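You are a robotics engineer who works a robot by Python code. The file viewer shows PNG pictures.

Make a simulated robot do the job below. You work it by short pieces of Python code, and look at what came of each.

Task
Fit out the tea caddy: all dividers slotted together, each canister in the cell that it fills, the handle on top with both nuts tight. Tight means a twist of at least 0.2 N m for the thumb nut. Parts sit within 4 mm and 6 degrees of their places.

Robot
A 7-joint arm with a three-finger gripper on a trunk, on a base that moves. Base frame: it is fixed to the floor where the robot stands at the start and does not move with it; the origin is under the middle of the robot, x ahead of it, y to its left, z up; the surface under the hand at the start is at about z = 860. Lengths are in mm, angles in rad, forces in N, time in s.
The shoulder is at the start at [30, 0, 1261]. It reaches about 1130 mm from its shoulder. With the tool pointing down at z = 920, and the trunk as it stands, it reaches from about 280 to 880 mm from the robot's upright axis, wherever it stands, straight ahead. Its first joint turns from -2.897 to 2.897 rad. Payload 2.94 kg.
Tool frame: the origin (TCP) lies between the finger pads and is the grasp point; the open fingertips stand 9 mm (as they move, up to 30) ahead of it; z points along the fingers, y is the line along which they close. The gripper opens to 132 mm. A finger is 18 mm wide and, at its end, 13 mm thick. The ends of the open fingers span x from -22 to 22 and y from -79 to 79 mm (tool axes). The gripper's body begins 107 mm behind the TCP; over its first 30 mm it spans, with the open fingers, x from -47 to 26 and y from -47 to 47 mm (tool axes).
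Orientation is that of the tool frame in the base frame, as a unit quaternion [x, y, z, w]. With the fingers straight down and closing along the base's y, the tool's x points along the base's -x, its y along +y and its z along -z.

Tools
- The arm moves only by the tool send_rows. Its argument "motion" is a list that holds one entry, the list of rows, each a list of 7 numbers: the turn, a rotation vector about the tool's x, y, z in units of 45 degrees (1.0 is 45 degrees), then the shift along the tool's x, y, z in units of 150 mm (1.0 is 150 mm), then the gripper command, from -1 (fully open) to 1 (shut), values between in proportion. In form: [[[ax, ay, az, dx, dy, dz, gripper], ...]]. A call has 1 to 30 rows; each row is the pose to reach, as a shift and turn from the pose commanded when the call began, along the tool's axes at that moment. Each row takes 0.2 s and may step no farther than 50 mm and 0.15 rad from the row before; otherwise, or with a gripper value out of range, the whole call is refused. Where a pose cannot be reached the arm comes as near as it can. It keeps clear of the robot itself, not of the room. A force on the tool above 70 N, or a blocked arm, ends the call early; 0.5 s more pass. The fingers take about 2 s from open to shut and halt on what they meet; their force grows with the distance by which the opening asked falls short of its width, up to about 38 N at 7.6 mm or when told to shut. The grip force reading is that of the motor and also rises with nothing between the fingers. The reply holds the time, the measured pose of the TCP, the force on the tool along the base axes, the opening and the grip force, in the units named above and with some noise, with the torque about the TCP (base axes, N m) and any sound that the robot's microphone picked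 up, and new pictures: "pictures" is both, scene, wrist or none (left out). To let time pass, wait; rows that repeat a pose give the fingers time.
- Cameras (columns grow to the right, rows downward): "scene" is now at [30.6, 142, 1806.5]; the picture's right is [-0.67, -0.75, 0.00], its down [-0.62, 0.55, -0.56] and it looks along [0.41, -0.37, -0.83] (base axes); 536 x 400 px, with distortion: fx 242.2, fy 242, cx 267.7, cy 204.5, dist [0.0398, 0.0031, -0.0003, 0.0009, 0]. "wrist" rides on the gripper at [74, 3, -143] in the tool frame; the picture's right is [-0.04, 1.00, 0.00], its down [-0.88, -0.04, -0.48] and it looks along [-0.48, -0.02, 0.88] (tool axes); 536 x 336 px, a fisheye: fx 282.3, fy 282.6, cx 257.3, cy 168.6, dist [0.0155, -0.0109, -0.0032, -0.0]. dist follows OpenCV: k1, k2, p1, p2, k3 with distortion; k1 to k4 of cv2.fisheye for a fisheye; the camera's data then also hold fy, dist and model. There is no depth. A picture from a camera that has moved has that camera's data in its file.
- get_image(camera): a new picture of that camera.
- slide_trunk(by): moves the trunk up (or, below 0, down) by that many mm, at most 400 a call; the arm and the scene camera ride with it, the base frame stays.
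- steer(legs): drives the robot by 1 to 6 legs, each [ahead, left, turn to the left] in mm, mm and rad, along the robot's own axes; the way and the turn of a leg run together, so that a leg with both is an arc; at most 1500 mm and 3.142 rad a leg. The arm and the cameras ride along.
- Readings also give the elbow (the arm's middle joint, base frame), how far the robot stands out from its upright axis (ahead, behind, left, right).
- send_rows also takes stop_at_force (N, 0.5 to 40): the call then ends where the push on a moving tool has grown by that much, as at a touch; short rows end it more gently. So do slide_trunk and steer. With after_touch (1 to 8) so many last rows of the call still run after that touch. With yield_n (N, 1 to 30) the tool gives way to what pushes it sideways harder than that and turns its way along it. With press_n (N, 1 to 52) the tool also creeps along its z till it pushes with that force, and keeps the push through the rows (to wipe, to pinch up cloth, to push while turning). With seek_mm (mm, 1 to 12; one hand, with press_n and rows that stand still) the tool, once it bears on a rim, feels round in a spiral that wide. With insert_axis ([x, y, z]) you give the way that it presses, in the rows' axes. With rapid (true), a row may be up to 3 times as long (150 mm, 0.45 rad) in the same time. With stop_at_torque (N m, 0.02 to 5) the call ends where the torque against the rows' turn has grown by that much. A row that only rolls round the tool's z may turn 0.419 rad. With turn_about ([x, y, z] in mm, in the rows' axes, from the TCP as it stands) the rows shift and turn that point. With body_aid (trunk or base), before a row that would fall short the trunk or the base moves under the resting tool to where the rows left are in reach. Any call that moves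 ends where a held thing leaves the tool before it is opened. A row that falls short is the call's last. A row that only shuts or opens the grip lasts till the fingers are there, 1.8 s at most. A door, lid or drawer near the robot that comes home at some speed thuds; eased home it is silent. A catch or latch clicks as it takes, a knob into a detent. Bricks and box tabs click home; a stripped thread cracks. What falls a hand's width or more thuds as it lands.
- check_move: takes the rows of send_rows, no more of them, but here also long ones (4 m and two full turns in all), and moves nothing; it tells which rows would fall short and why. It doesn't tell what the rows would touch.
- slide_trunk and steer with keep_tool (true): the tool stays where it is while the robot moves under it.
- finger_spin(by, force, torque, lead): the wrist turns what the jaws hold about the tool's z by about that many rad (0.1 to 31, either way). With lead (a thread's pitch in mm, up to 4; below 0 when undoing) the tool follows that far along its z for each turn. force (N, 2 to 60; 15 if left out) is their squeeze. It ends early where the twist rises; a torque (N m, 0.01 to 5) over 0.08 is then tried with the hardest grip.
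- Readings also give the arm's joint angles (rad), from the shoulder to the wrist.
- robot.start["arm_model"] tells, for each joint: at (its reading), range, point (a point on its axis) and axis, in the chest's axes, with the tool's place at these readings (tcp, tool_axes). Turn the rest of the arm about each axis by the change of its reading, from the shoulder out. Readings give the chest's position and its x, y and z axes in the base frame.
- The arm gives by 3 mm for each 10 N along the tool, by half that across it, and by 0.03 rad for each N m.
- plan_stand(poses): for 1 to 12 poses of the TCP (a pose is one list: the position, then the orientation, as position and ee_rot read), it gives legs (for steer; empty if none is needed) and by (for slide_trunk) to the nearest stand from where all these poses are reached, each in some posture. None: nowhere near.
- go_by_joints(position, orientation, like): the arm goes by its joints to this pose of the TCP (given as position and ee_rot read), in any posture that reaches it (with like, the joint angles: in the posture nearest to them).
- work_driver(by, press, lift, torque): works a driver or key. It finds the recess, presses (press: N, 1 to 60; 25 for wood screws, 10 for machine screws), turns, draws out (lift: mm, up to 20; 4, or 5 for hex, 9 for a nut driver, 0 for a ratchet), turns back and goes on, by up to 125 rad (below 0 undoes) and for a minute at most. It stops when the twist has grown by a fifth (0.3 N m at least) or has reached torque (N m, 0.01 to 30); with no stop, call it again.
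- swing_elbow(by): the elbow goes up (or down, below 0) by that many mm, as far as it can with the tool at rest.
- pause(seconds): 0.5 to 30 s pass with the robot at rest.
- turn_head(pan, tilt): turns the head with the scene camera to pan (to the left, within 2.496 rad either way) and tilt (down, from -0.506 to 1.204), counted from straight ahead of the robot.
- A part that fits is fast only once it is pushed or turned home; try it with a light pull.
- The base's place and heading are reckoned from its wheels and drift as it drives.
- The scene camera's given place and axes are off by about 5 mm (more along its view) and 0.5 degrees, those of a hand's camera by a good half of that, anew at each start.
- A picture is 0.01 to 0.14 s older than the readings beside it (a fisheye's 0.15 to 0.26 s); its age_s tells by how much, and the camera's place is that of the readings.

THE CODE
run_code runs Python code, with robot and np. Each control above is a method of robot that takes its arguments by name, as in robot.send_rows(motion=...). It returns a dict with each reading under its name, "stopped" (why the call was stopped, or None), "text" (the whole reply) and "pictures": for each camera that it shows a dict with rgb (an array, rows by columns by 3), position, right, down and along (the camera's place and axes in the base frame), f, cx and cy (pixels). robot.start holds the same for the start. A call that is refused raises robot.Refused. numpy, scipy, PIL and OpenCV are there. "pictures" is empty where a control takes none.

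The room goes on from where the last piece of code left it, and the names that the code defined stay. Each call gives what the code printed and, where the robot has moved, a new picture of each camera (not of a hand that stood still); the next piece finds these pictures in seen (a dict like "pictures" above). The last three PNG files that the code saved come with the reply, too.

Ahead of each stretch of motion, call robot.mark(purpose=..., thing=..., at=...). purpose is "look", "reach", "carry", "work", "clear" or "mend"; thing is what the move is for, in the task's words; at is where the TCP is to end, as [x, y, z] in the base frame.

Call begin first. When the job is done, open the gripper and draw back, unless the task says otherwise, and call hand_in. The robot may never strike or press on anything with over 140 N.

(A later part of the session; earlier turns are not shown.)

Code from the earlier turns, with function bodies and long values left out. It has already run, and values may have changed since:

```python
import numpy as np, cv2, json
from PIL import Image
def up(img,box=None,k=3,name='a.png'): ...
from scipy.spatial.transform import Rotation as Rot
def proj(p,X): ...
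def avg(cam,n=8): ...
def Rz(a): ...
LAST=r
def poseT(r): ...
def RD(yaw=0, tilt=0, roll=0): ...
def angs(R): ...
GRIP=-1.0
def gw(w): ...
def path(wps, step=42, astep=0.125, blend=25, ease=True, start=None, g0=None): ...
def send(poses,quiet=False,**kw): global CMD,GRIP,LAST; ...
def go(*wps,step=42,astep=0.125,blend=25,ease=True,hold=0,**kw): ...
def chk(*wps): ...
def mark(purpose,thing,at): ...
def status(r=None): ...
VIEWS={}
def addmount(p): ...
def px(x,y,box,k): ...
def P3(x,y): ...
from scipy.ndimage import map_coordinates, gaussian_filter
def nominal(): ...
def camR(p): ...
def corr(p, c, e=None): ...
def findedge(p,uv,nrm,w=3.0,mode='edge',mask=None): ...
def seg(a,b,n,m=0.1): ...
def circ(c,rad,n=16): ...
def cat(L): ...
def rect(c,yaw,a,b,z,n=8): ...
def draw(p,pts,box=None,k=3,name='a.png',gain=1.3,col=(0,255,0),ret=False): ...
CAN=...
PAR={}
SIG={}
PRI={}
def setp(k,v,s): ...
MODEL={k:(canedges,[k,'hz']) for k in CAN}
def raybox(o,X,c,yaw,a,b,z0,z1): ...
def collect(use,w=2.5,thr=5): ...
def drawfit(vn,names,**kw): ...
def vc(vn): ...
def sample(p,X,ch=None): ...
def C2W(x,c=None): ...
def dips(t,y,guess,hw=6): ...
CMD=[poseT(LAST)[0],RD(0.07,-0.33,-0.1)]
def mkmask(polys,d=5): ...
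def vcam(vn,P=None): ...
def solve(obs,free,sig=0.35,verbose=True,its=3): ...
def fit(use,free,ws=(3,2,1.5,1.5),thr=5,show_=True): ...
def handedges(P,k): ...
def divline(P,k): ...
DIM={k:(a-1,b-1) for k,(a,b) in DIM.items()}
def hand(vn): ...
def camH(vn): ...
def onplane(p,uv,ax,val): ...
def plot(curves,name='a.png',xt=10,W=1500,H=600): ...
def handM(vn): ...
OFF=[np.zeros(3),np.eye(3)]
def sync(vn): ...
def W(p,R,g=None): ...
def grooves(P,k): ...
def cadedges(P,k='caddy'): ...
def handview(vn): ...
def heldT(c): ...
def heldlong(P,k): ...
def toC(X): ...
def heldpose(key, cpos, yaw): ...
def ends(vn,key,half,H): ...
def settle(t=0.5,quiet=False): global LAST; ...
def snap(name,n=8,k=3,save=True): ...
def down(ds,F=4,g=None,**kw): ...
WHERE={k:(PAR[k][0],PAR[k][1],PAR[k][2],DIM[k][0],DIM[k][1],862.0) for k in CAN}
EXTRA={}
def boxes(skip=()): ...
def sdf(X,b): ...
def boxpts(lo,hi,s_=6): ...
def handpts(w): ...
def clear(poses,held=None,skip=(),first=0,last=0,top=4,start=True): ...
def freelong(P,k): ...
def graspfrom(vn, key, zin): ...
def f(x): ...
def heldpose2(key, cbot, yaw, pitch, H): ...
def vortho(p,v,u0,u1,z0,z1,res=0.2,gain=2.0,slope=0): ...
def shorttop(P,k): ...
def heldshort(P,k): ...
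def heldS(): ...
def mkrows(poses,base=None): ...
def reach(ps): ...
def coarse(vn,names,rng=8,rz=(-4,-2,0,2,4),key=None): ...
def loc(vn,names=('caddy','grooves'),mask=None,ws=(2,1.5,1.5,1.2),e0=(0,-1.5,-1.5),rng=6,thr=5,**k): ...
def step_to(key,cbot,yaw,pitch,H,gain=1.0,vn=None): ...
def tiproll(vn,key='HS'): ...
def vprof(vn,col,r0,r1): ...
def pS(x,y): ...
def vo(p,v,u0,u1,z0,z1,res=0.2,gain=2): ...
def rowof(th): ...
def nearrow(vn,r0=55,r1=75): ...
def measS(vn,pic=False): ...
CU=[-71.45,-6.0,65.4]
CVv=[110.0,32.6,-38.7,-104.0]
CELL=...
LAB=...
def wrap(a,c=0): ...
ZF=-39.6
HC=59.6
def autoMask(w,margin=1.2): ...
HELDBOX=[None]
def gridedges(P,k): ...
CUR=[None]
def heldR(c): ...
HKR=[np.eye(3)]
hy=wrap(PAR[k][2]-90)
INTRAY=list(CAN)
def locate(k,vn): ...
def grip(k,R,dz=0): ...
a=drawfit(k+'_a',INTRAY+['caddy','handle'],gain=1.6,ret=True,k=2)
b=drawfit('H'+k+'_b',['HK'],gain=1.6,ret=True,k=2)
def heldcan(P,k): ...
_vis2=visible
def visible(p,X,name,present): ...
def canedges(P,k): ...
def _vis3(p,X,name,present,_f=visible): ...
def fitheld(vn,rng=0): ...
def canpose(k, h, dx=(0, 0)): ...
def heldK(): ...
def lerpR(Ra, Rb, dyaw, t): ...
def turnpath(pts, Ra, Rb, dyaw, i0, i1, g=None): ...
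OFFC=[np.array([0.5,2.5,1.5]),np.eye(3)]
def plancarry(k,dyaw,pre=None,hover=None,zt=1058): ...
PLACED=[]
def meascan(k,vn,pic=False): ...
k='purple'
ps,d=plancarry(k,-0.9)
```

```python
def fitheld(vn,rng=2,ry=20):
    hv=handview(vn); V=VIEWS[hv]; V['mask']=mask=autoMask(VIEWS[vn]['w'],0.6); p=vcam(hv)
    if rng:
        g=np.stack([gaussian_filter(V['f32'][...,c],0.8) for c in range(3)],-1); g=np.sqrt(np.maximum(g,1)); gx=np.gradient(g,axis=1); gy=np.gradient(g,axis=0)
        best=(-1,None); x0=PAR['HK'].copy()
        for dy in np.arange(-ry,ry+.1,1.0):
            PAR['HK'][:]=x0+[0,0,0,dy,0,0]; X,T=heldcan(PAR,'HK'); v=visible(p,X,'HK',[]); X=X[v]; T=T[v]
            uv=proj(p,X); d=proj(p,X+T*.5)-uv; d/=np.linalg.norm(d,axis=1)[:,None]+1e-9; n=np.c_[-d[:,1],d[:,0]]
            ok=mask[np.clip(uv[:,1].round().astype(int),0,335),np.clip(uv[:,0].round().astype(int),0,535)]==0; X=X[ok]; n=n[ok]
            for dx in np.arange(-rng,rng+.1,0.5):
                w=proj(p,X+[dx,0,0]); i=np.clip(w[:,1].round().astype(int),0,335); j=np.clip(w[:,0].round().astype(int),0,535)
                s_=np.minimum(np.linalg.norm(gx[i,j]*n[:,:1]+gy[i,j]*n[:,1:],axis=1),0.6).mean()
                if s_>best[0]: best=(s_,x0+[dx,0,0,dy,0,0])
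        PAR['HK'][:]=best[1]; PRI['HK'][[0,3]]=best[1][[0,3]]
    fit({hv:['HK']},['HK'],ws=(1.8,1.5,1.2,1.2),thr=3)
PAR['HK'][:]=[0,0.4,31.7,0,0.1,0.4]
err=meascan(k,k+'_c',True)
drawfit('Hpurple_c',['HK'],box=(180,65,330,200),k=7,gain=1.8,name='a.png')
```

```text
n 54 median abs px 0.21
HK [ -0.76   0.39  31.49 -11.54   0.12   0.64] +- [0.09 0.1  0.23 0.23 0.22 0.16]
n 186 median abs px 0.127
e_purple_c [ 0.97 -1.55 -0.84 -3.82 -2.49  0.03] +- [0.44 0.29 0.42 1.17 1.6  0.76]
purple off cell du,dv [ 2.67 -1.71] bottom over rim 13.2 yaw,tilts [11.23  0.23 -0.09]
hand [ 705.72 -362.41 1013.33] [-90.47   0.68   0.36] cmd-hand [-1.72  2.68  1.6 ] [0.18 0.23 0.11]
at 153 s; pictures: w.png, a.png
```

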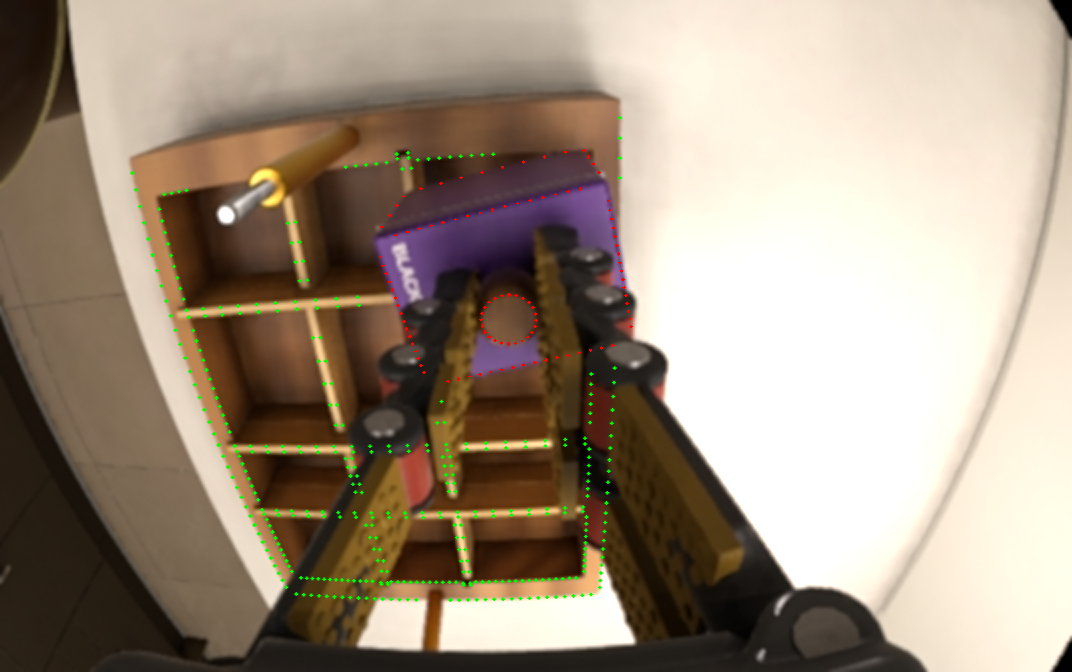

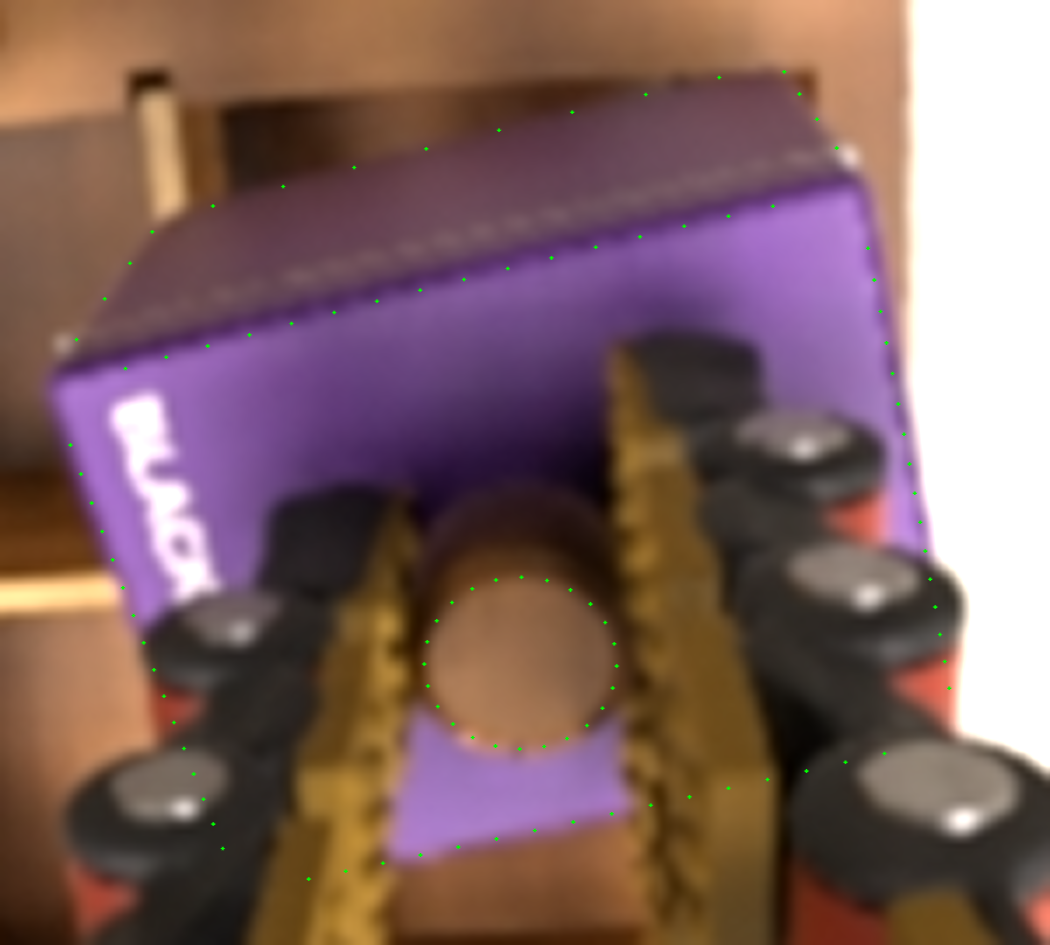

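```python
import inspect
print(DIM,CELL,LAB); print(WHERE); print(EXTRA); print(OFF,OFFC)
print(CMD[0],angs(CMD[1]),GRIP)
```

```text
{'purple': (76, 58), 'brown': (82, 76), 'red': (64, 82), 'white': (52, 82), 'pink': (46, 52), 'teal': (58, 52), 'green': (64, 58), 'black': (76, 70), 'orange': (64, 70), 'cream': (76, 46), 'blue': (70, 52), 'yellow': (46, 64)} {'purple': (2, 0), 'brown': (2, 1), 'red': (0, 1), 'white': (1, 1), 'pink': (1, 2), 'teal': (1, 0), 'green': (0, 0), 'black': (2, 3), 'orange': (0, 3), 'cream': (2, 2), 'blue': (1, 3), 'yellow': (0, 2)} {'purple': 180, 'brown': -90, 'red': 0, 'white': 0, 'pink': -90, 'teal': -90, 'green': 0, 'black': 0, 'orange': 0, 'cream': 0, 'blue': 90, 'yellow': -90}
{'brown': (np.float64(728.7198943500343), np.float64(-116.82017948501489), np.float64(26.29453034961944), 82, 76, 862.0), 'red': (np.float64(711.3830454579726), np.float64(132.3134254454837), np.float64(-29.57277339207326), 64, 82, 862.0), 'white': (np.float64(624.2962142473705), np.float64(-33.153014302830556), np.float64(-26.624417874107564), 52, 82, 862.0), 'pink': (np.float64(624.1599629577554), np.float64(52.21103832004949), np.float64(-5.150844890643643), 46, 52, 862.0), 'teal': (np.float64(614.8125057258846), np.float64(163.70311243246522), np.float64(-16.254143317790774), 58, 52, 862.0), 'green': (np.float64(895.9289234713202), np.float64(58.70782685130154), np.float64(7.900338375568812), 64, 58, 862.0), 'black': (np.float64(869.694617238532), np.float64(-143.18796310091113), np.float64(21.670975161984853), 76, 70, 862.0), 'orange': (np.float64(982.6397824008734), np.float64(-141.0221249298862), np.float64(-31.77903609414484), 64, 70, 862.0), 'cream': (np.float64(1019.8414462429395), np.float64(-62.29225765505161), np.float64(-2.1454033089477718), 76, 46, 862.0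), 'blue': (np.float64(1016.9421278961102), np.float64(57.2477453418381), np.float64(1.0245072304175276), 70, 52, 862.0), 'yellow': (np.float64(1034.728012595073), np.float64(162.2890243953107), np.float64(3.399341867321737), 46, 64, 862.0)}
{'D1': (np.float64(662.4274686169745), np.float64(-472.15279841725635), 0, 4, 289, 872, 903), 'D2': (np.float64(602.9774686169744), np.float64(-472.15279841725635), 0, 4, 289, 870, 903), 'P2': (np.float64(638.5954310411105), np.float64(-537.2611851416289), 0, 218, 4, 870, 913), 'P1': (np.float64(638.5954310411105), np.float64(-484.16118514162883), 0, 218, 4, 870, 914), 'P0': (np.float64(638.5954310411105), np.float64(-394.5611851416288), 0, 218, 4, 870, 914)}
[array([-1.71545697,  2.67991722,  1.59506853]), array([[ 0.99999039, -0.00189537,  0.003954  ],
       [ 0.00190744,  0.99999352, -0.00305225],
       [-0.00394819,  0.00305977,  0.99998752]])] [array([0.5, 2.5, 1.5]), array([[1., 0., 0.],
       [0., 1., 0.],
       [0., 0., 1.]])]
[ 704.00442374 -359.73065405 1014.92698491] [-90.35911111   0.50911397   0.13177767] 0.8787878787878788
at 153 s; pictures: none, as the robot has not moved
```

```python
p=robot.get_image(camera='wrist'); print(p.keys())
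pw=p['pictures']['wrist']; up(pw['rgb'],None,2,'w.png')
p=robot.get_image(camera='scene'); up(p['pictures']['scene']['rgb'],None,2,'s.png')
```

```text
dict_keys(['stopped', 'text', 'taken', 'pictures'])
at 153 s; pictures: w.png, s.png
```

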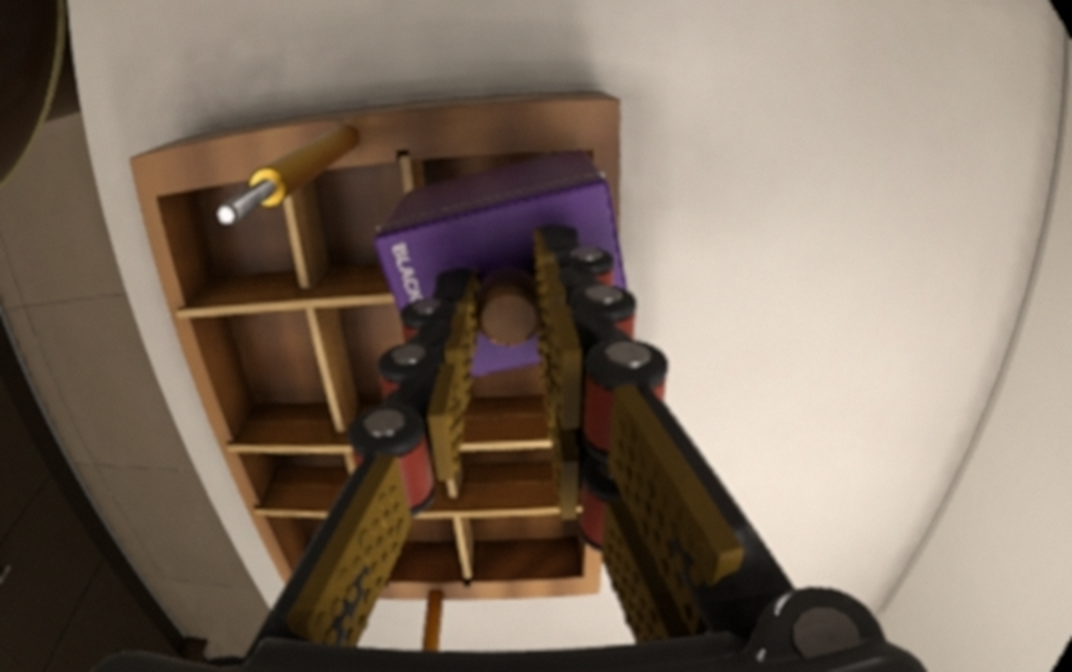

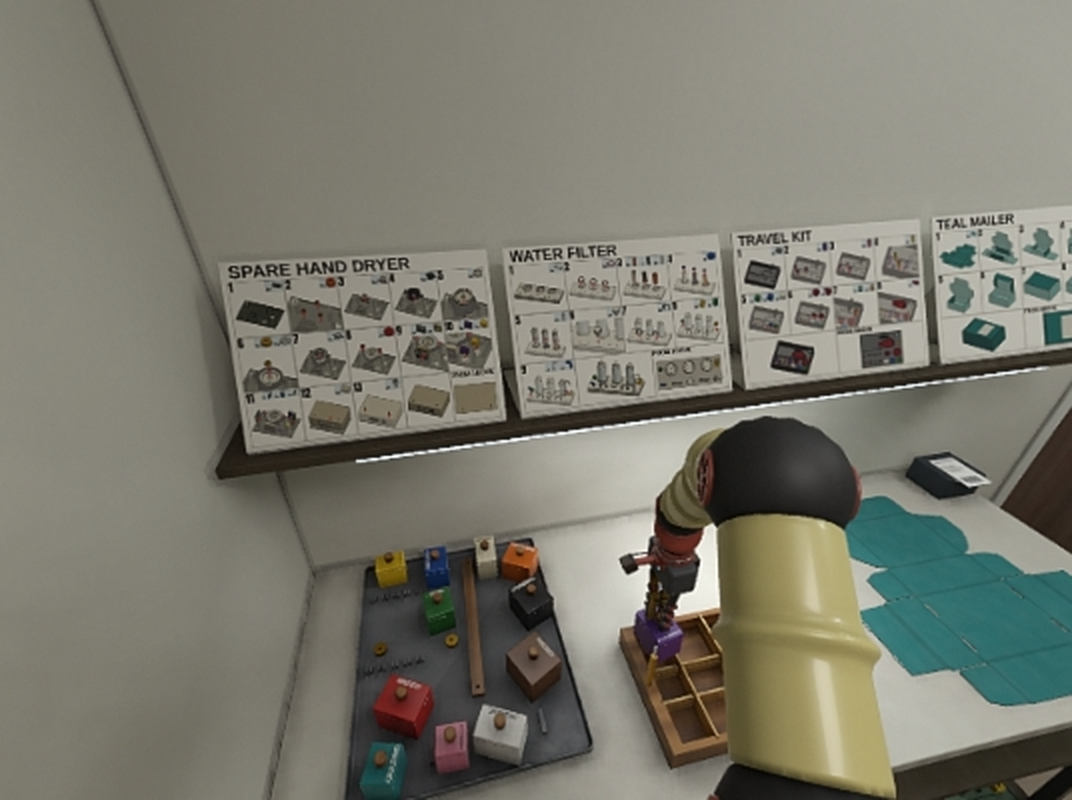

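```python
k='purple'
tp,tR=canpose(k,7); tgt=W(tp,tR)
mark('carry','purple canister',canpose(k,ZF)[0])
ps=path([tgt],step=30,astep=0.11); print(len(ps)); clear(ps,heldK())
send(ps); settle(); err=meascan(k,'purple_d',True); print(PAR['HK'])
```

```text
4
rows 4 closest: [((2.5, 3), ('held', 'P0')), ((6.7, 3), ('held', 'wall L')), ((6.7, 3), ('held', 'wall far')), ((12.8, 3), ('held', 'D1'))]
t 154.5 pos [ 701.8 -357.7 1008.1] ang [-101.57    0.51   -0.06] F [ 0.5 -0.3 -1.3] M [0.01 0.   0.  ] w 18.2 gf 35.0 stop None
   > joints allow a turn about the tool's z of: [1.571, -4.363]
t 155.0 pos [ 701.5 -360.4 1007. ] ang [-101.57    0.51   -0.06] F [ 0.4 -0.5 -0.7] M [-0.01 -0.01  0.04] w 18.2 gf 34.9 stop None
   > mean force: [0.05, 0.11, -1.23]
n 51 median abs px 0.202
HK [ -0.67   0.51  31.32 -11.64  -0.06   0.78] +- [0.1  0.12 0.25 0.21 0.25 0.14]
n 172 median abs px 0.122
e_purple_d [ 1.5  -0.65 -0.11 -0.84 -0.83 -0.12] +- [0.53 0.28 0.42 0.91 1.98 0.74]
purple off cell du,dv [-0.32 -0.04] bottom over rim 6.9 yaw,tilts [0.22 0.11 0.21]
hand [ 703.14 -361.11 1006.93] [-101.58    0.55   -0.  ] cmd-hand [-1.2   3.09  1.83] [ 0.06  0.13 -0.01]
[ -0.667142     0.50900157  31.3217118  -11.63643092  -0.06443143   0.77978917]
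at 155 s; pictures: scene, wrist, w.png
```

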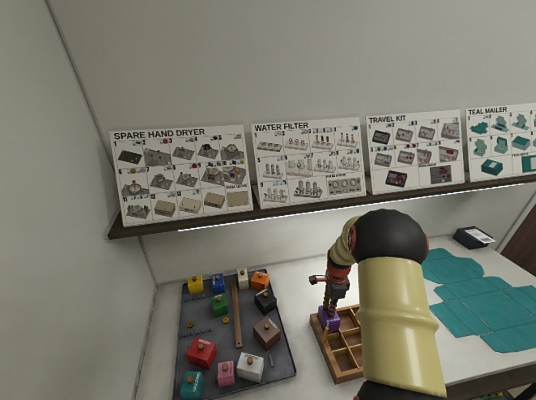

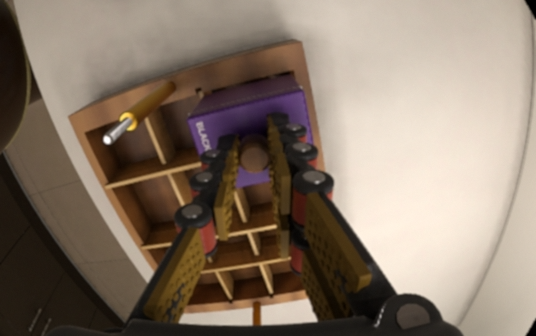

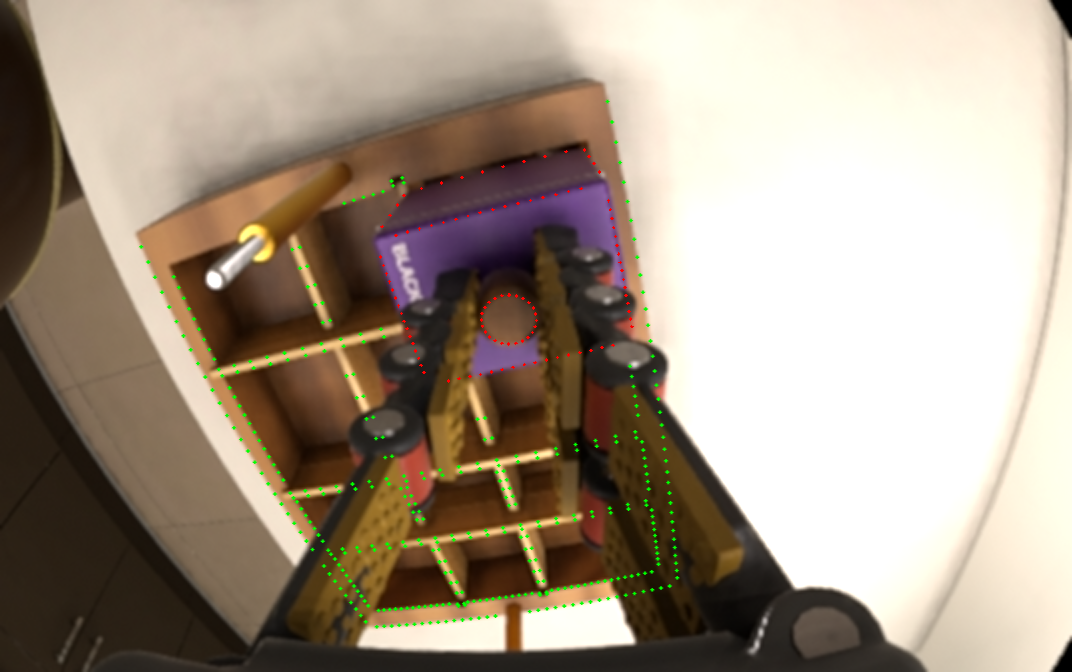

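```python
z0=CMD[0][2]; r=down([5,5,5,10,12,8,4],F=6); print('went',z0-CMD[0][2])
```

```text
t 157.6 pos [ 702.4 -359.2  963.1] ang [-101.57    0.51   -0.06] F [-0.7  0.4  0.4] M [ 0.05 -0.11  0.  ] w 18.2 gf 35.2 stop stopped in row 7: the force on the tool changed by as much as was asked; the commanded pose now lies on the row's line, as far along as the tool got
   > joints allow a turn about the tool's z of: [1.571, -4.363]
   > stopped in row 7: the force on the tool changed by as much as was asked; the commanded pose now lies on the row's line, as far along as the tool got
went 45.65985115179592
at 158 s; pictures: scene, wrist
```

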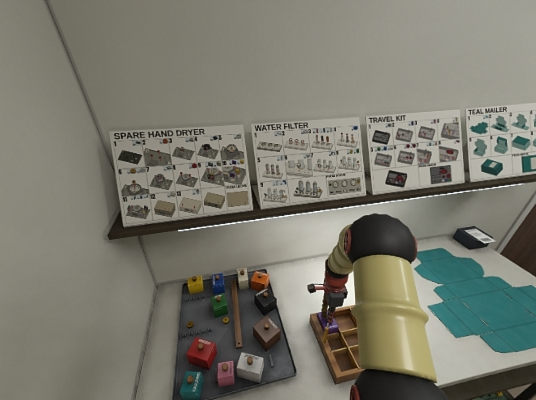

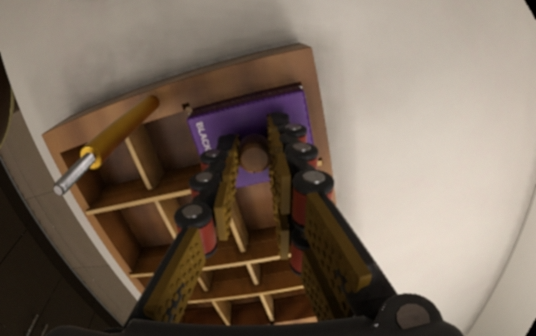

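```python
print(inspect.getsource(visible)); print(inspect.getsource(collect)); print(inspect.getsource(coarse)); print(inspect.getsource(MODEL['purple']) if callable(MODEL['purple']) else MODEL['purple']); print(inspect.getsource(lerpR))
err=meascan('purple','purple_e',False)
```

```text
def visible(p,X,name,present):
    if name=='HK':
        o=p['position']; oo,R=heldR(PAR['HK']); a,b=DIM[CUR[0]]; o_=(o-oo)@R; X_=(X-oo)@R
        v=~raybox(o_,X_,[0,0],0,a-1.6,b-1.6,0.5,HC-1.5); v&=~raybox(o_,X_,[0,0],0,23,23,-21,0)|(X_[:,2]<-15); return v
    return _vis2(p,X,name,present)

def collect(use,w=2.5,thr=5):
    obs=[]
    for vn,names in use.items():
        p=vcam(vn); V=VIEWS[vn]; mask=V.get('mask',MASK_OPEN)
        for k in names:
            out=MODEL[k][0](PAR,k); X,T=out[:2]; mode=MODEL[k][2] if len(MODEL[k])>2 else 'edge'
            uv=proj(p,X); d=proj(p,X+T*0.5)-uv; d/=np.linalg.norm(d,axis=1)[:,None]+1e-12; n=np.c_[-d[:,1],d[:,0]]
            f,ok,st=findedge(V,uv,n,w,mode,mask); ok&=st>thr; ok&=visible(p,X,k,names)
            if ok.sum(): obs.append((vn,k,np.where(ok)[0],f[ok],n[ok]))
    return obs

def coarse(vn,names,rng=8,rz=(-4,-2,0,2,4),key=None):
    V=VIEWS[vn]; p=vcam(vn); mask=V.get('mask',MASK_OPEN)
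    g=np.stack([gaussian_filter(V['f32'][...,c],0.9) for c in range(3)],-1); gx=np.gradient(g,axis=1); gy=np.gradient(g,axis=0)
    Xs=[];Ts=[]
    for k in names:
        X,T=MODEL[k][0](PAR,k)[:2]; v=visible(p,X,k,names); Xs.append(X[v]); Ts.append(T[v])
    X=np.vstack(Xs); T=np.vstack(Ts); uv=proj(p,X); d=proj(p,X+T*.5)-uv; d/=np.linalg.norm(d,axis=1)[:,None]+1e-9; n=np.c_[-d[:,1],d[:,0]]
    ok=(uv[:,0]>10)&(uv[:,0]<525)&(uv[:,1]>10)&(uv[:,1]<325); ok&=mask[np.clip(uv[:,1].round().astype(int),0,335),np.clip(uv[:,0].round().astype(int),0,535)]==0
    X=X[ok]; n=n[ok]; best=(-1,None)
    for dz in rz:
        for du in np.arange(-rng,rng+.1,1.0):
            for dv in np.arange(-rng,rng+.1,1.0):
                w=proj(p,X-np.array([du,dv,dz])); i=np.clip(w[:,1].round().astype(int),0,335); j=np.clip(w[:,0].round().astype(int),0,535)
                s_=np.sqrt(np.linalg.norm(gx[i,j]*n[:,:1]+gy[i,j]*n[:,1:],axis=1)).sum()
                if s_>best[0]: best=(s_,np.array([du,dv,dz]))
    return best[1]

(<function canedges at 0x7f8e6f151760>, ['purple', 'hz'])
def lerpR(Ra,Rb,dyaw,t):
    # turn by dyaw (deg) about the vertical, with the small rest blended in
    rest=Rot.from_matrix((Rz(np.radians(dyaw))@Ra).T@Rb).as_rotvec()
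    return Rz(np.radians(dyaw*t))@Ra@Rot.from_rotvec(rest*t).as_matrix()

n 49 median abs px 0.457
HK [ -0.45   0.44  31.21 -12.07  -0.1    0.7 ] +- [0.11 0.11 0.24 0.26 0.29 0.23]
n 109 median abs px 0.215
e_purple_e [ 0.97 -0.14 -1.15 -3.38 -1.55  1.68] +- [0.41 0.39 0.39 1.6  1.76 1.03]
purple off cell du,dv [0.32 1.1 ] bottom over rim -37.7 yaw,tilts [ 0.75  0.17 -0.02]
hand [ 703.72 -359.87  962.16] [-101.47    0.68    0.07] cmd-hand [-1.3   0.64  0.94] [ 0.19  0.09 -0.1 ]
at 158 s; pictures: none, as the robot has not moved
```

```python
def placed(k):
    r_,c_=CELL[k]; c=C2W([CU[r_],CVv[c_],0])[0]; a,b=DIM[k]
    WHERE[k]=(c[0],c[1],wrap(180-LAB[k])+PAR['caddy'][2],a,b,870.0)
    if k not in PLACED: PLACED.append(k)
def planreturn(k,yaw,zt=1045,tilt=0,via=None,zp=985,back=0):
    # from the cell, up and over to the spot above canister k; returns the rows
    pc=CMD[0].copy(); Ra=CMD[1].copy(); y0=YAW[0]
    Rb=RD(yaw,tilt); kp=np.array([PAR[k][0],PAR[k][1],zp]); tp=kp+np.array([0.5,0,1.5])
    if back: tp=tp+np.array([-back,0,0])
    best=None
    for uv in[733,548,690,590]:
        mid=[[uv,-320,zt]] if pc[1]<-335 else []
        pts=[pc+[0,0,28],pc+[0,0,zt-pc[2]-12]]+mid+(via or [])+[tp+[0,-25,34],tp]
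        wp=turnpath(pts,Ra,Rb,yaw-y0,0,len(pts)-1); wp=[(p,R,gw(32 if i==0 else 38)) for i,(p,R,g) in enumerate(wp)]
        ps=path(wp,step=45,astep=0.138,blend=18,g0=gw(32))
        L=sum(np.linalg.norm(np.array(b)-np.array(a)) for a,b in zip(pts[:-1],pts[1:]))
        d=clear(ps,first=2,top=3)
        sc=L+(1000+(15-d)*50 if d<15 else 0)
        if best is None or sc<best[0]: best=(sc,ps,d,uv)
    print('chosen',best[3],'rows',len(best[1]),'clear',best[2])
    return best[1]
YAW=[-101.6]
placed('purple')
ps=planreturn('white',63.4); reach(ps)
```

```text
rows 23 closest: [((16.6, 22), ('hand', 'white knob')), ((32.4, 2), ('hand', 'post L')), ((34.8, 22), ('hand', 'white'))]
rows 23 closest: [((-3.7, 5), ('hand', 'post L')), ((16.6, 22), ('hand', 'white knob')), ((34.8, 22), ('hand', 'white'))]
rows 23 closest: [((9.5, 6), ('hand', 'post L')), ((16.6, 22), ('hand', 'white knob')), ((34.8, 22), ('hand', 'white'))]
rows 23 closest: [((-5.1, 6), ('hand', 'post L')), ((16.6, 22), ('hand', 'white knob')), ((34.8, 22), ('hand', 'white'))]
chosen 733 rows 23 clear 16.6
every row is in reach
at 158 s; pictures: scene, wrist
```

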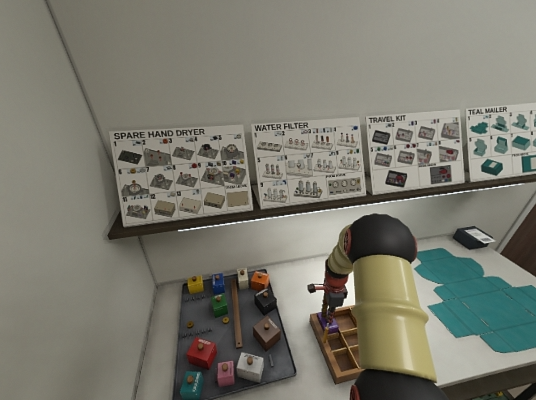

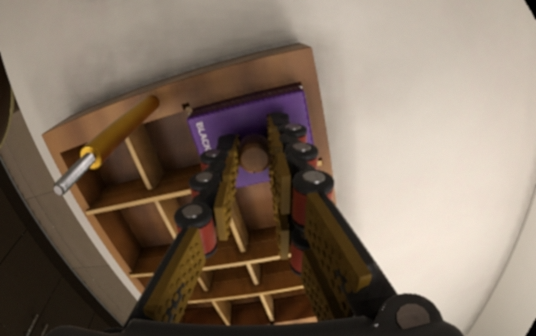

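```python
def release(k):
    mark('clear',k+' canister',CMD[0]+[0,0,60]); return send([(CMD[0],CMD[1],gw(32))],quiet=True)
def gonext(kprev,k,yaw,ps):
    release(kprev); mark('reach',k+' canister',[PAR[k][0],PAR[k][1],954]); r=send(ps); YAW[0]=yaw; settle(quiet=True); snap(k+'_a',save=False); locate(k,k+'_a')
    drawfit(k+'_a',INTRAY+['handle'],k=2)
gonext('purple','white',63.4,ps)
```

```text
t 164.1 pos [624.4 -31.1 985.3] ang [63.18 -0.1  -0.21] F [-0.5 -0.5  0. ] M [ 0.01 -0.03 -0.01] w 37.6 gf 0.1 stop None
   > joints allow a turn about the tool's z of: [3.84, -2.094]
n 300 median abs px 0.353
e_white_a [-0.56 -1.23 -2.26  0.78 -1.48 -1.79] +- [0.13 0.23 0.23 0.88 0.63 0.39]
white [624.59 -33.25 -26.97] moved in fit [ 0.29 -0.1  -0.34]
hand [624.33 -32.09 983.04] [63.07 -0.02 -0.26] cmd-hand [ 0.47 -1.07  3.46] [0.14 0.23 0.33]
at 165 s; pictures: scene, wrist, a.png
```

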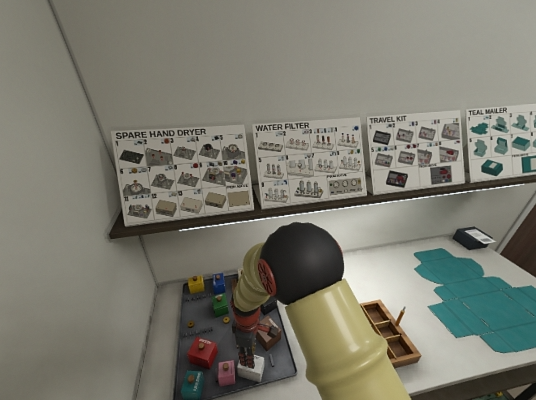

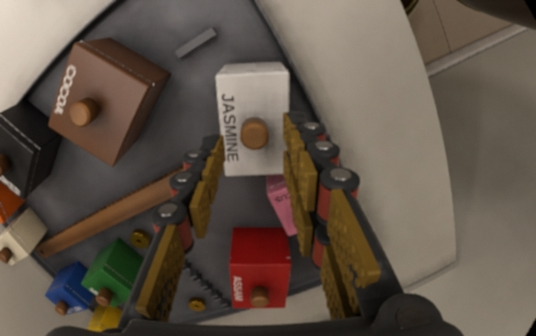

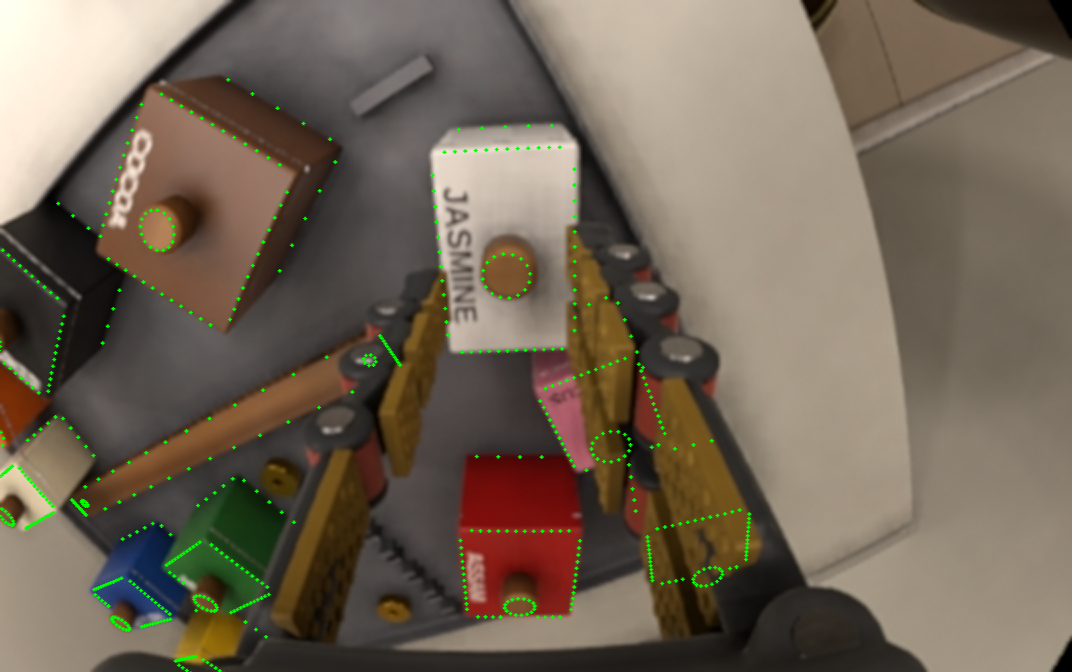

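```python
def grip(k,R,dz=0,x0=-0.7):
    zl=PAR['hz'][0]; zax=R[:,2]; sn=np.hypot(zax[0],zax[1])
    tipc=np.array([PAR[k][0],PAR[k][1],zl+2.0+22*sn+dz])
    hold=tipc-zax*6; tipc[:2]-=(hold-tipc)[:2]
    g=tipc-zax*30-R[:,0]*x0-R[:,1]*0.4
    ps=[W(g+[0,0,16],R,gw(34)),W(g+[0,0,5],R,gw(32)),W(g,R,gw(30))]
    r=send(ps,quiet=True); r=send([(CMD[0],CMD[1],gw(8))])
    vn=k+'_b'; snap(vn,save=False); CUR[0]=k
    hp=CMD[0]-OFF[0]; hR=OFF[1].T@CMD[1]
    HKR[0]=hR.T@RD(PAR[k][2]); o=hR.T@(np.array([PAR[k][0],PAR[k][1],zl])-hp); o[1]=0.45
    setp('HK',np.r_[o,0,0,0],[2,0.4,1.0,3,.5,.6]); fitheld(vn,rng=2,ry=8); WHERE.pop(k); INTRAY.remove(k)
    return r
k='white'; grip(k,RD(63.2)); drawfit('H'+k+'_b',['HK'],k=2)
ps,d=plancarry(k,-153.2); reach(ps)
```

```text
t 166.8 pos [625.2 -32.9 955.5] ang [63.18 -0.21  0.1 ] F [-1.1 -0.   1.3] M [0.02 0.01 0.01] w 19.1 gf 37.4 stop None
   > mean force: [-0.18, -0.12, 0.79]
   > joints allow a turn about the tool's z of: [3.84, -2.094]
n 48 median abs px 0.118
HK [-0.11  0.13 29.91 -0.17  0.09 -0.94] +- [0.09 0.13 0.27 0.27 0.27 0.13]
rows 24 closest: [((12.4, 23), ('held', 'purple')), ((14.6, 1), ('held', 'pink')), ((22.8, 23), ('held', 'P0')), ((22.8, 23), ('held', 'P1')), ((31.1, 1), ('held', 'pink knob'))]
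every row is in reach
at 167 s; pictures: scene, wrist, a.png
```

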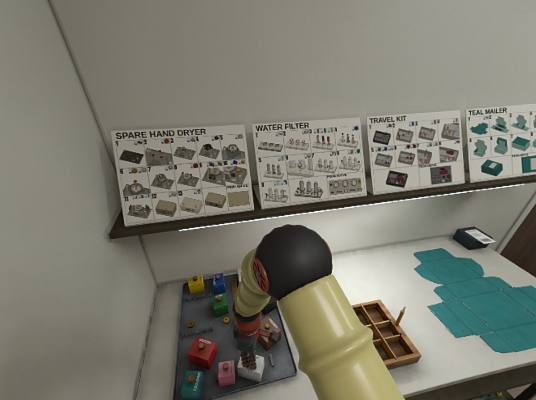

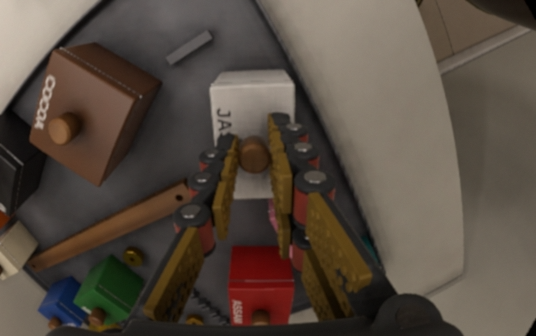

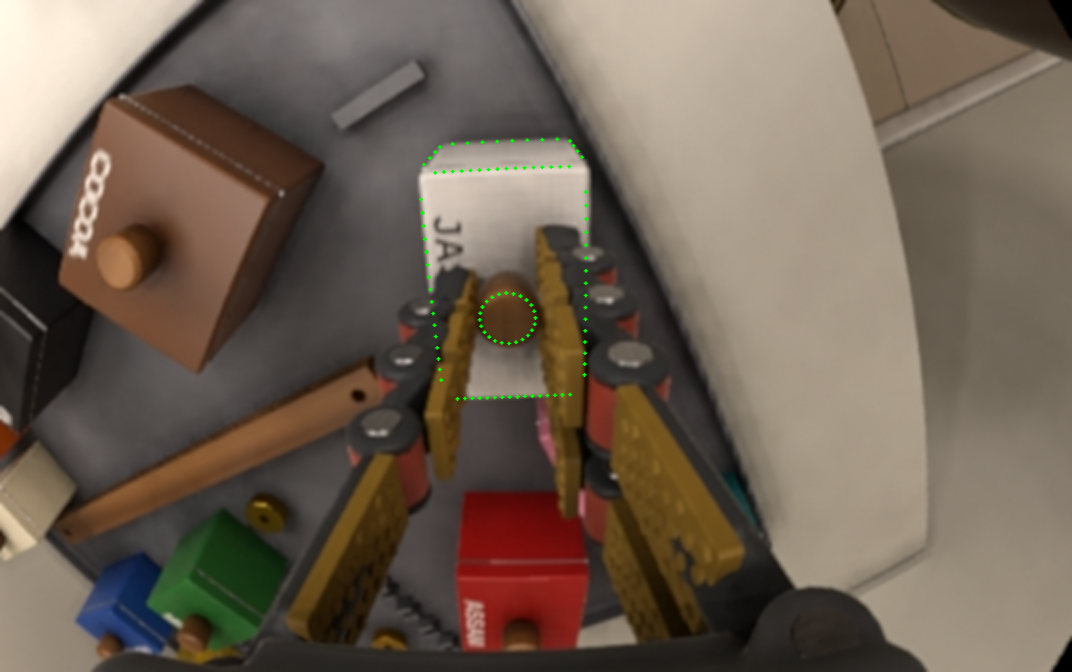

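```python
def carry(k,ps,dyaw):
    mark('carry',k+' canister',canpose(k,ZF)[0]); r=send(ps); YAW[0]+=dyaw; settle(quiet=True)
    err=meascan(k,k+'_c',True); print('HK',PAR['HK'].round(2)); return err
err=carry(k,ps,-153.2)
```

```text
t 172.7 pos [ 632.4 -436.3 1028.1] ang [-90.31  -0.57   0.02] F [ 0.  -0.5 -0.7] M [-0.    0.01  0.  ] w 19.1 gf 38.2 stop None
   > joints allow a turn about the tool's z of: [1.92, -3.84]
n 60 median abs px 0.321
HK [-0.8   0.23 29.8   0.07 -0.02  0.08] +- [0.09 0.12 0.22 0.3  0.27 0.12]
n 178 median abs px 0.118
e_white_c [-0.58 -2.52  0.38  0.49 -2.98  0.88] +- [0.67 0.32 0.16 1.15 2.2  0.62]
white off cell du,dv [0.1  0.62] bottom over rim 30.0 yaw,tilts [-0.55 -0.12 -0.76]
hand [ 632.25 -439.08 1028.53] [-90.26  -0.67   0.1 ] cmd-hand [ 0.63  1.83 -0.44] [0.27 0.   0.31]
HK [-0.8   0.23 29.8   0.07 -0.02  0.08]
at 173 s; pictures: scene, wrist, w.png
```

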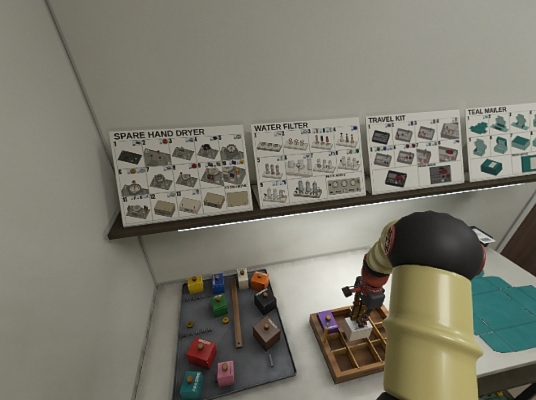

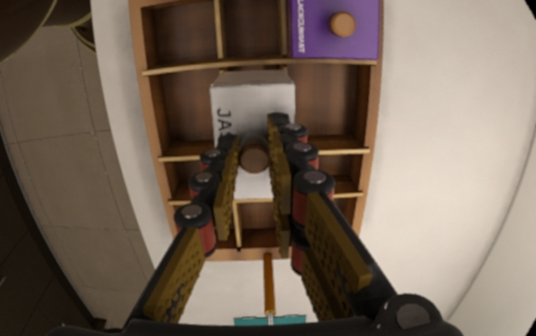

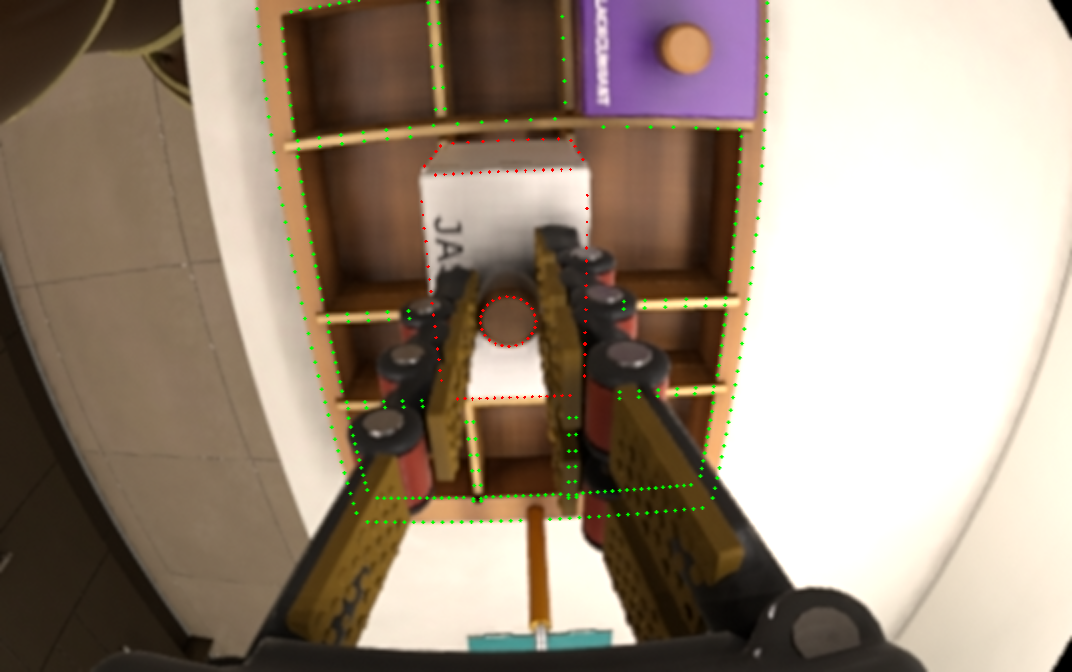

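```python
def lower(k,h0,F=6,gain=0.8,dx=(0,0)):
    p0,R0_=CMD[0].copy(),CMD[1].copy()
    tp,tR,_=W(*canpose(k,h0,dx)); 
    pxy=p0[:2]+gain*(tp[:2]-p0[:2])
    hs=[h for h in(18,10,4,-2,-12,-24,-33,-38,-42.5) if h<h0-2]
    ps=[(np.array([pxy[0],pxy[1],p0[2]+h-h0]),tR,GRIP) for h in hs]
    r=send(ps,stop_at_force=F); z=poseT(r)[0][2]
    print('bottom now about %.1f over rim (floor %.1f)'%(h0+z-VIEWS[sorted([v for v in VIEWS if v.startswith(k+'_')])[-1]]['tool'][0][2],ZF)); return r
r=lower(k,err[2])
```

```text
t 176.7 pos [ 632.4 -436.4  964. ] ang [-89.74  -0.23  -0.11] F [-0.4 -0.5  0.5] M [ 0.   -0.06  0.  ] w 19.1 gf 38.4 stop stopped in row 9: the force on the tool changed by as much as was asked; the commanded pose now lies on the row's line, as far along as the tool got
   > joints allow a turn about the tool's z of: [1.92, -3.84]
   > stopped in row 9: the force on the tool changed by as much as was asked; the commanded pose now lies on the row's line, as far along as the tool got
bottom now about -34.2 over rim (floor -39.6)
at 177 s; pictures: scene, wrist
```

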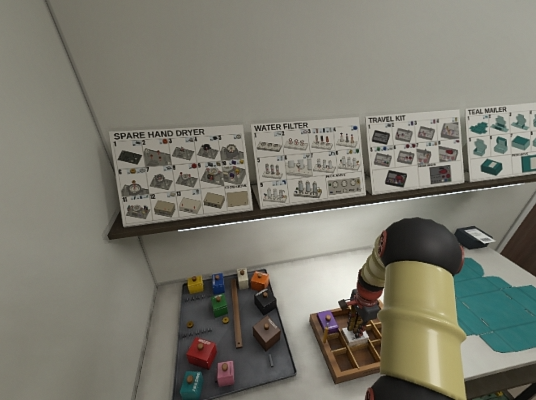

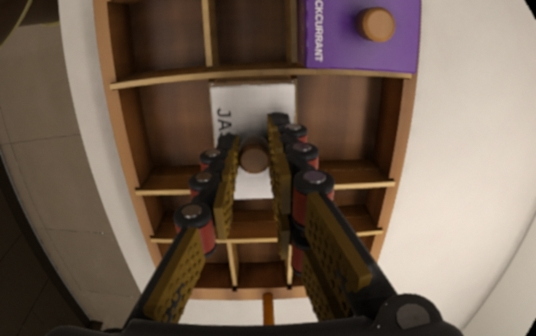

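```python
err=meascan(k,k+'_d',True); print([m for m in MODEL if m.startswith('K')]); print(LAST['ft_force'])
```

```text
n 56 median abs px 0.265
HK [-0.47  0.26 29.11  0.07  0.17  0.25] +- [0.09 0.13 0.21 0.31 0.33 0.12]
n 174 median abs px 0.094
e_white_d [-0.42 -2.29 -0.91 -0.15 -2.5  -0.89] +- [0.36 0.17 0.12 0.78 1.42 0.55]
white off cell du,dv [-0.15  0.8 ] bottom over rim -34.7 yaw,tilts [-0.09  0.14 -0.48]
hand [ 632.27 -438.71  963.08] [-89.79  -0.22   0.04] cmd-hand [0.14 2.31 0.92] [0.01 0.14 0.05]
[]
[-0.5, -0.4, 0.5]
at 177 s; pictures: w.png
```

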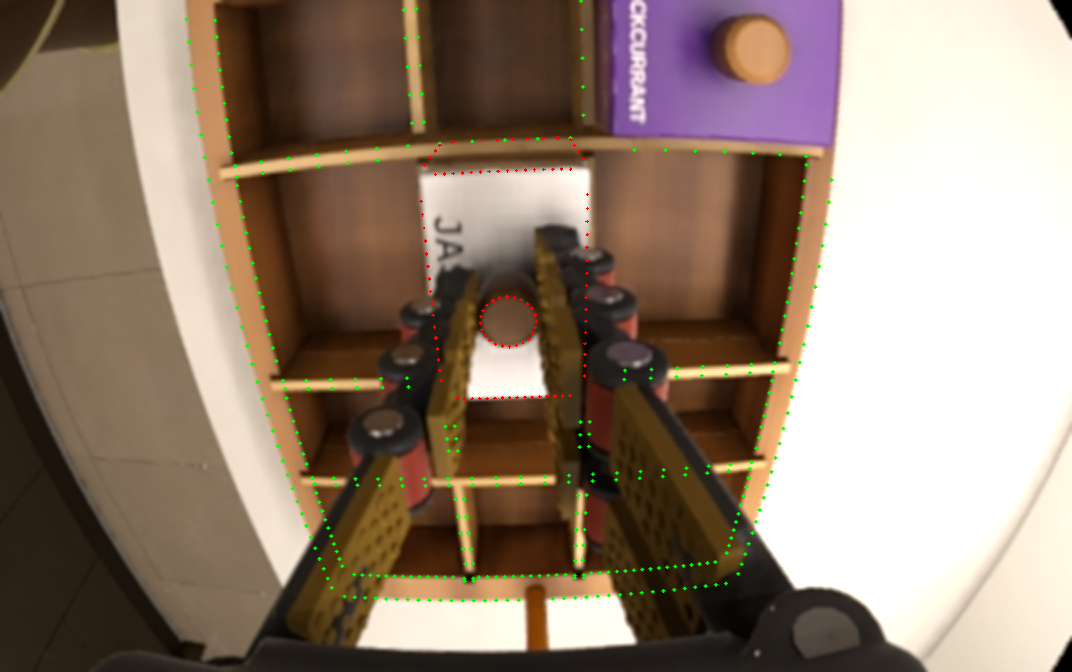

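```python
def lidedges(P,k):
    c=P[k]; a,b=DIM[k[1:]]
    return cat([rect(c[:2],c[2],a-1.7,b-1.7,c[3],14),circ([c[0],c[1],c[3]+20],8.1,20)])
def addK(k):
    w=WHERE[k]; setp('K'+k,[w[0],w[1],w[2],931.3],[1,1,1,3]); MODEL['K'+k]=(lidedges,['K'+k])
addK('purple'); WHERE['purple']=WHERE['purple'][:5]+(871.7,)
fit({'white_c':['Kpurple'],'white_d':['Kpurple']},['Kpurple'],ws=(2,1.5,1.2),thr=3)
print(toC([PAR['Kpurple'][0],PAR['Kpurple'][1],PAR['Kpurple'][3]-HC]),CU[2],CVv[0]); drawfit('white_d',['Kpurple'],k=2)
```

```text
n 101 median abs px 0.236
Kpurple [ 702.91 -361.54   -0.39  934.15] +- [0.1  0.06 0.19 0.24]
[[ 64.4323376  110.3567561  -34.53331023]] 65.4 110.0
at 177 s; pictures: a.png
```

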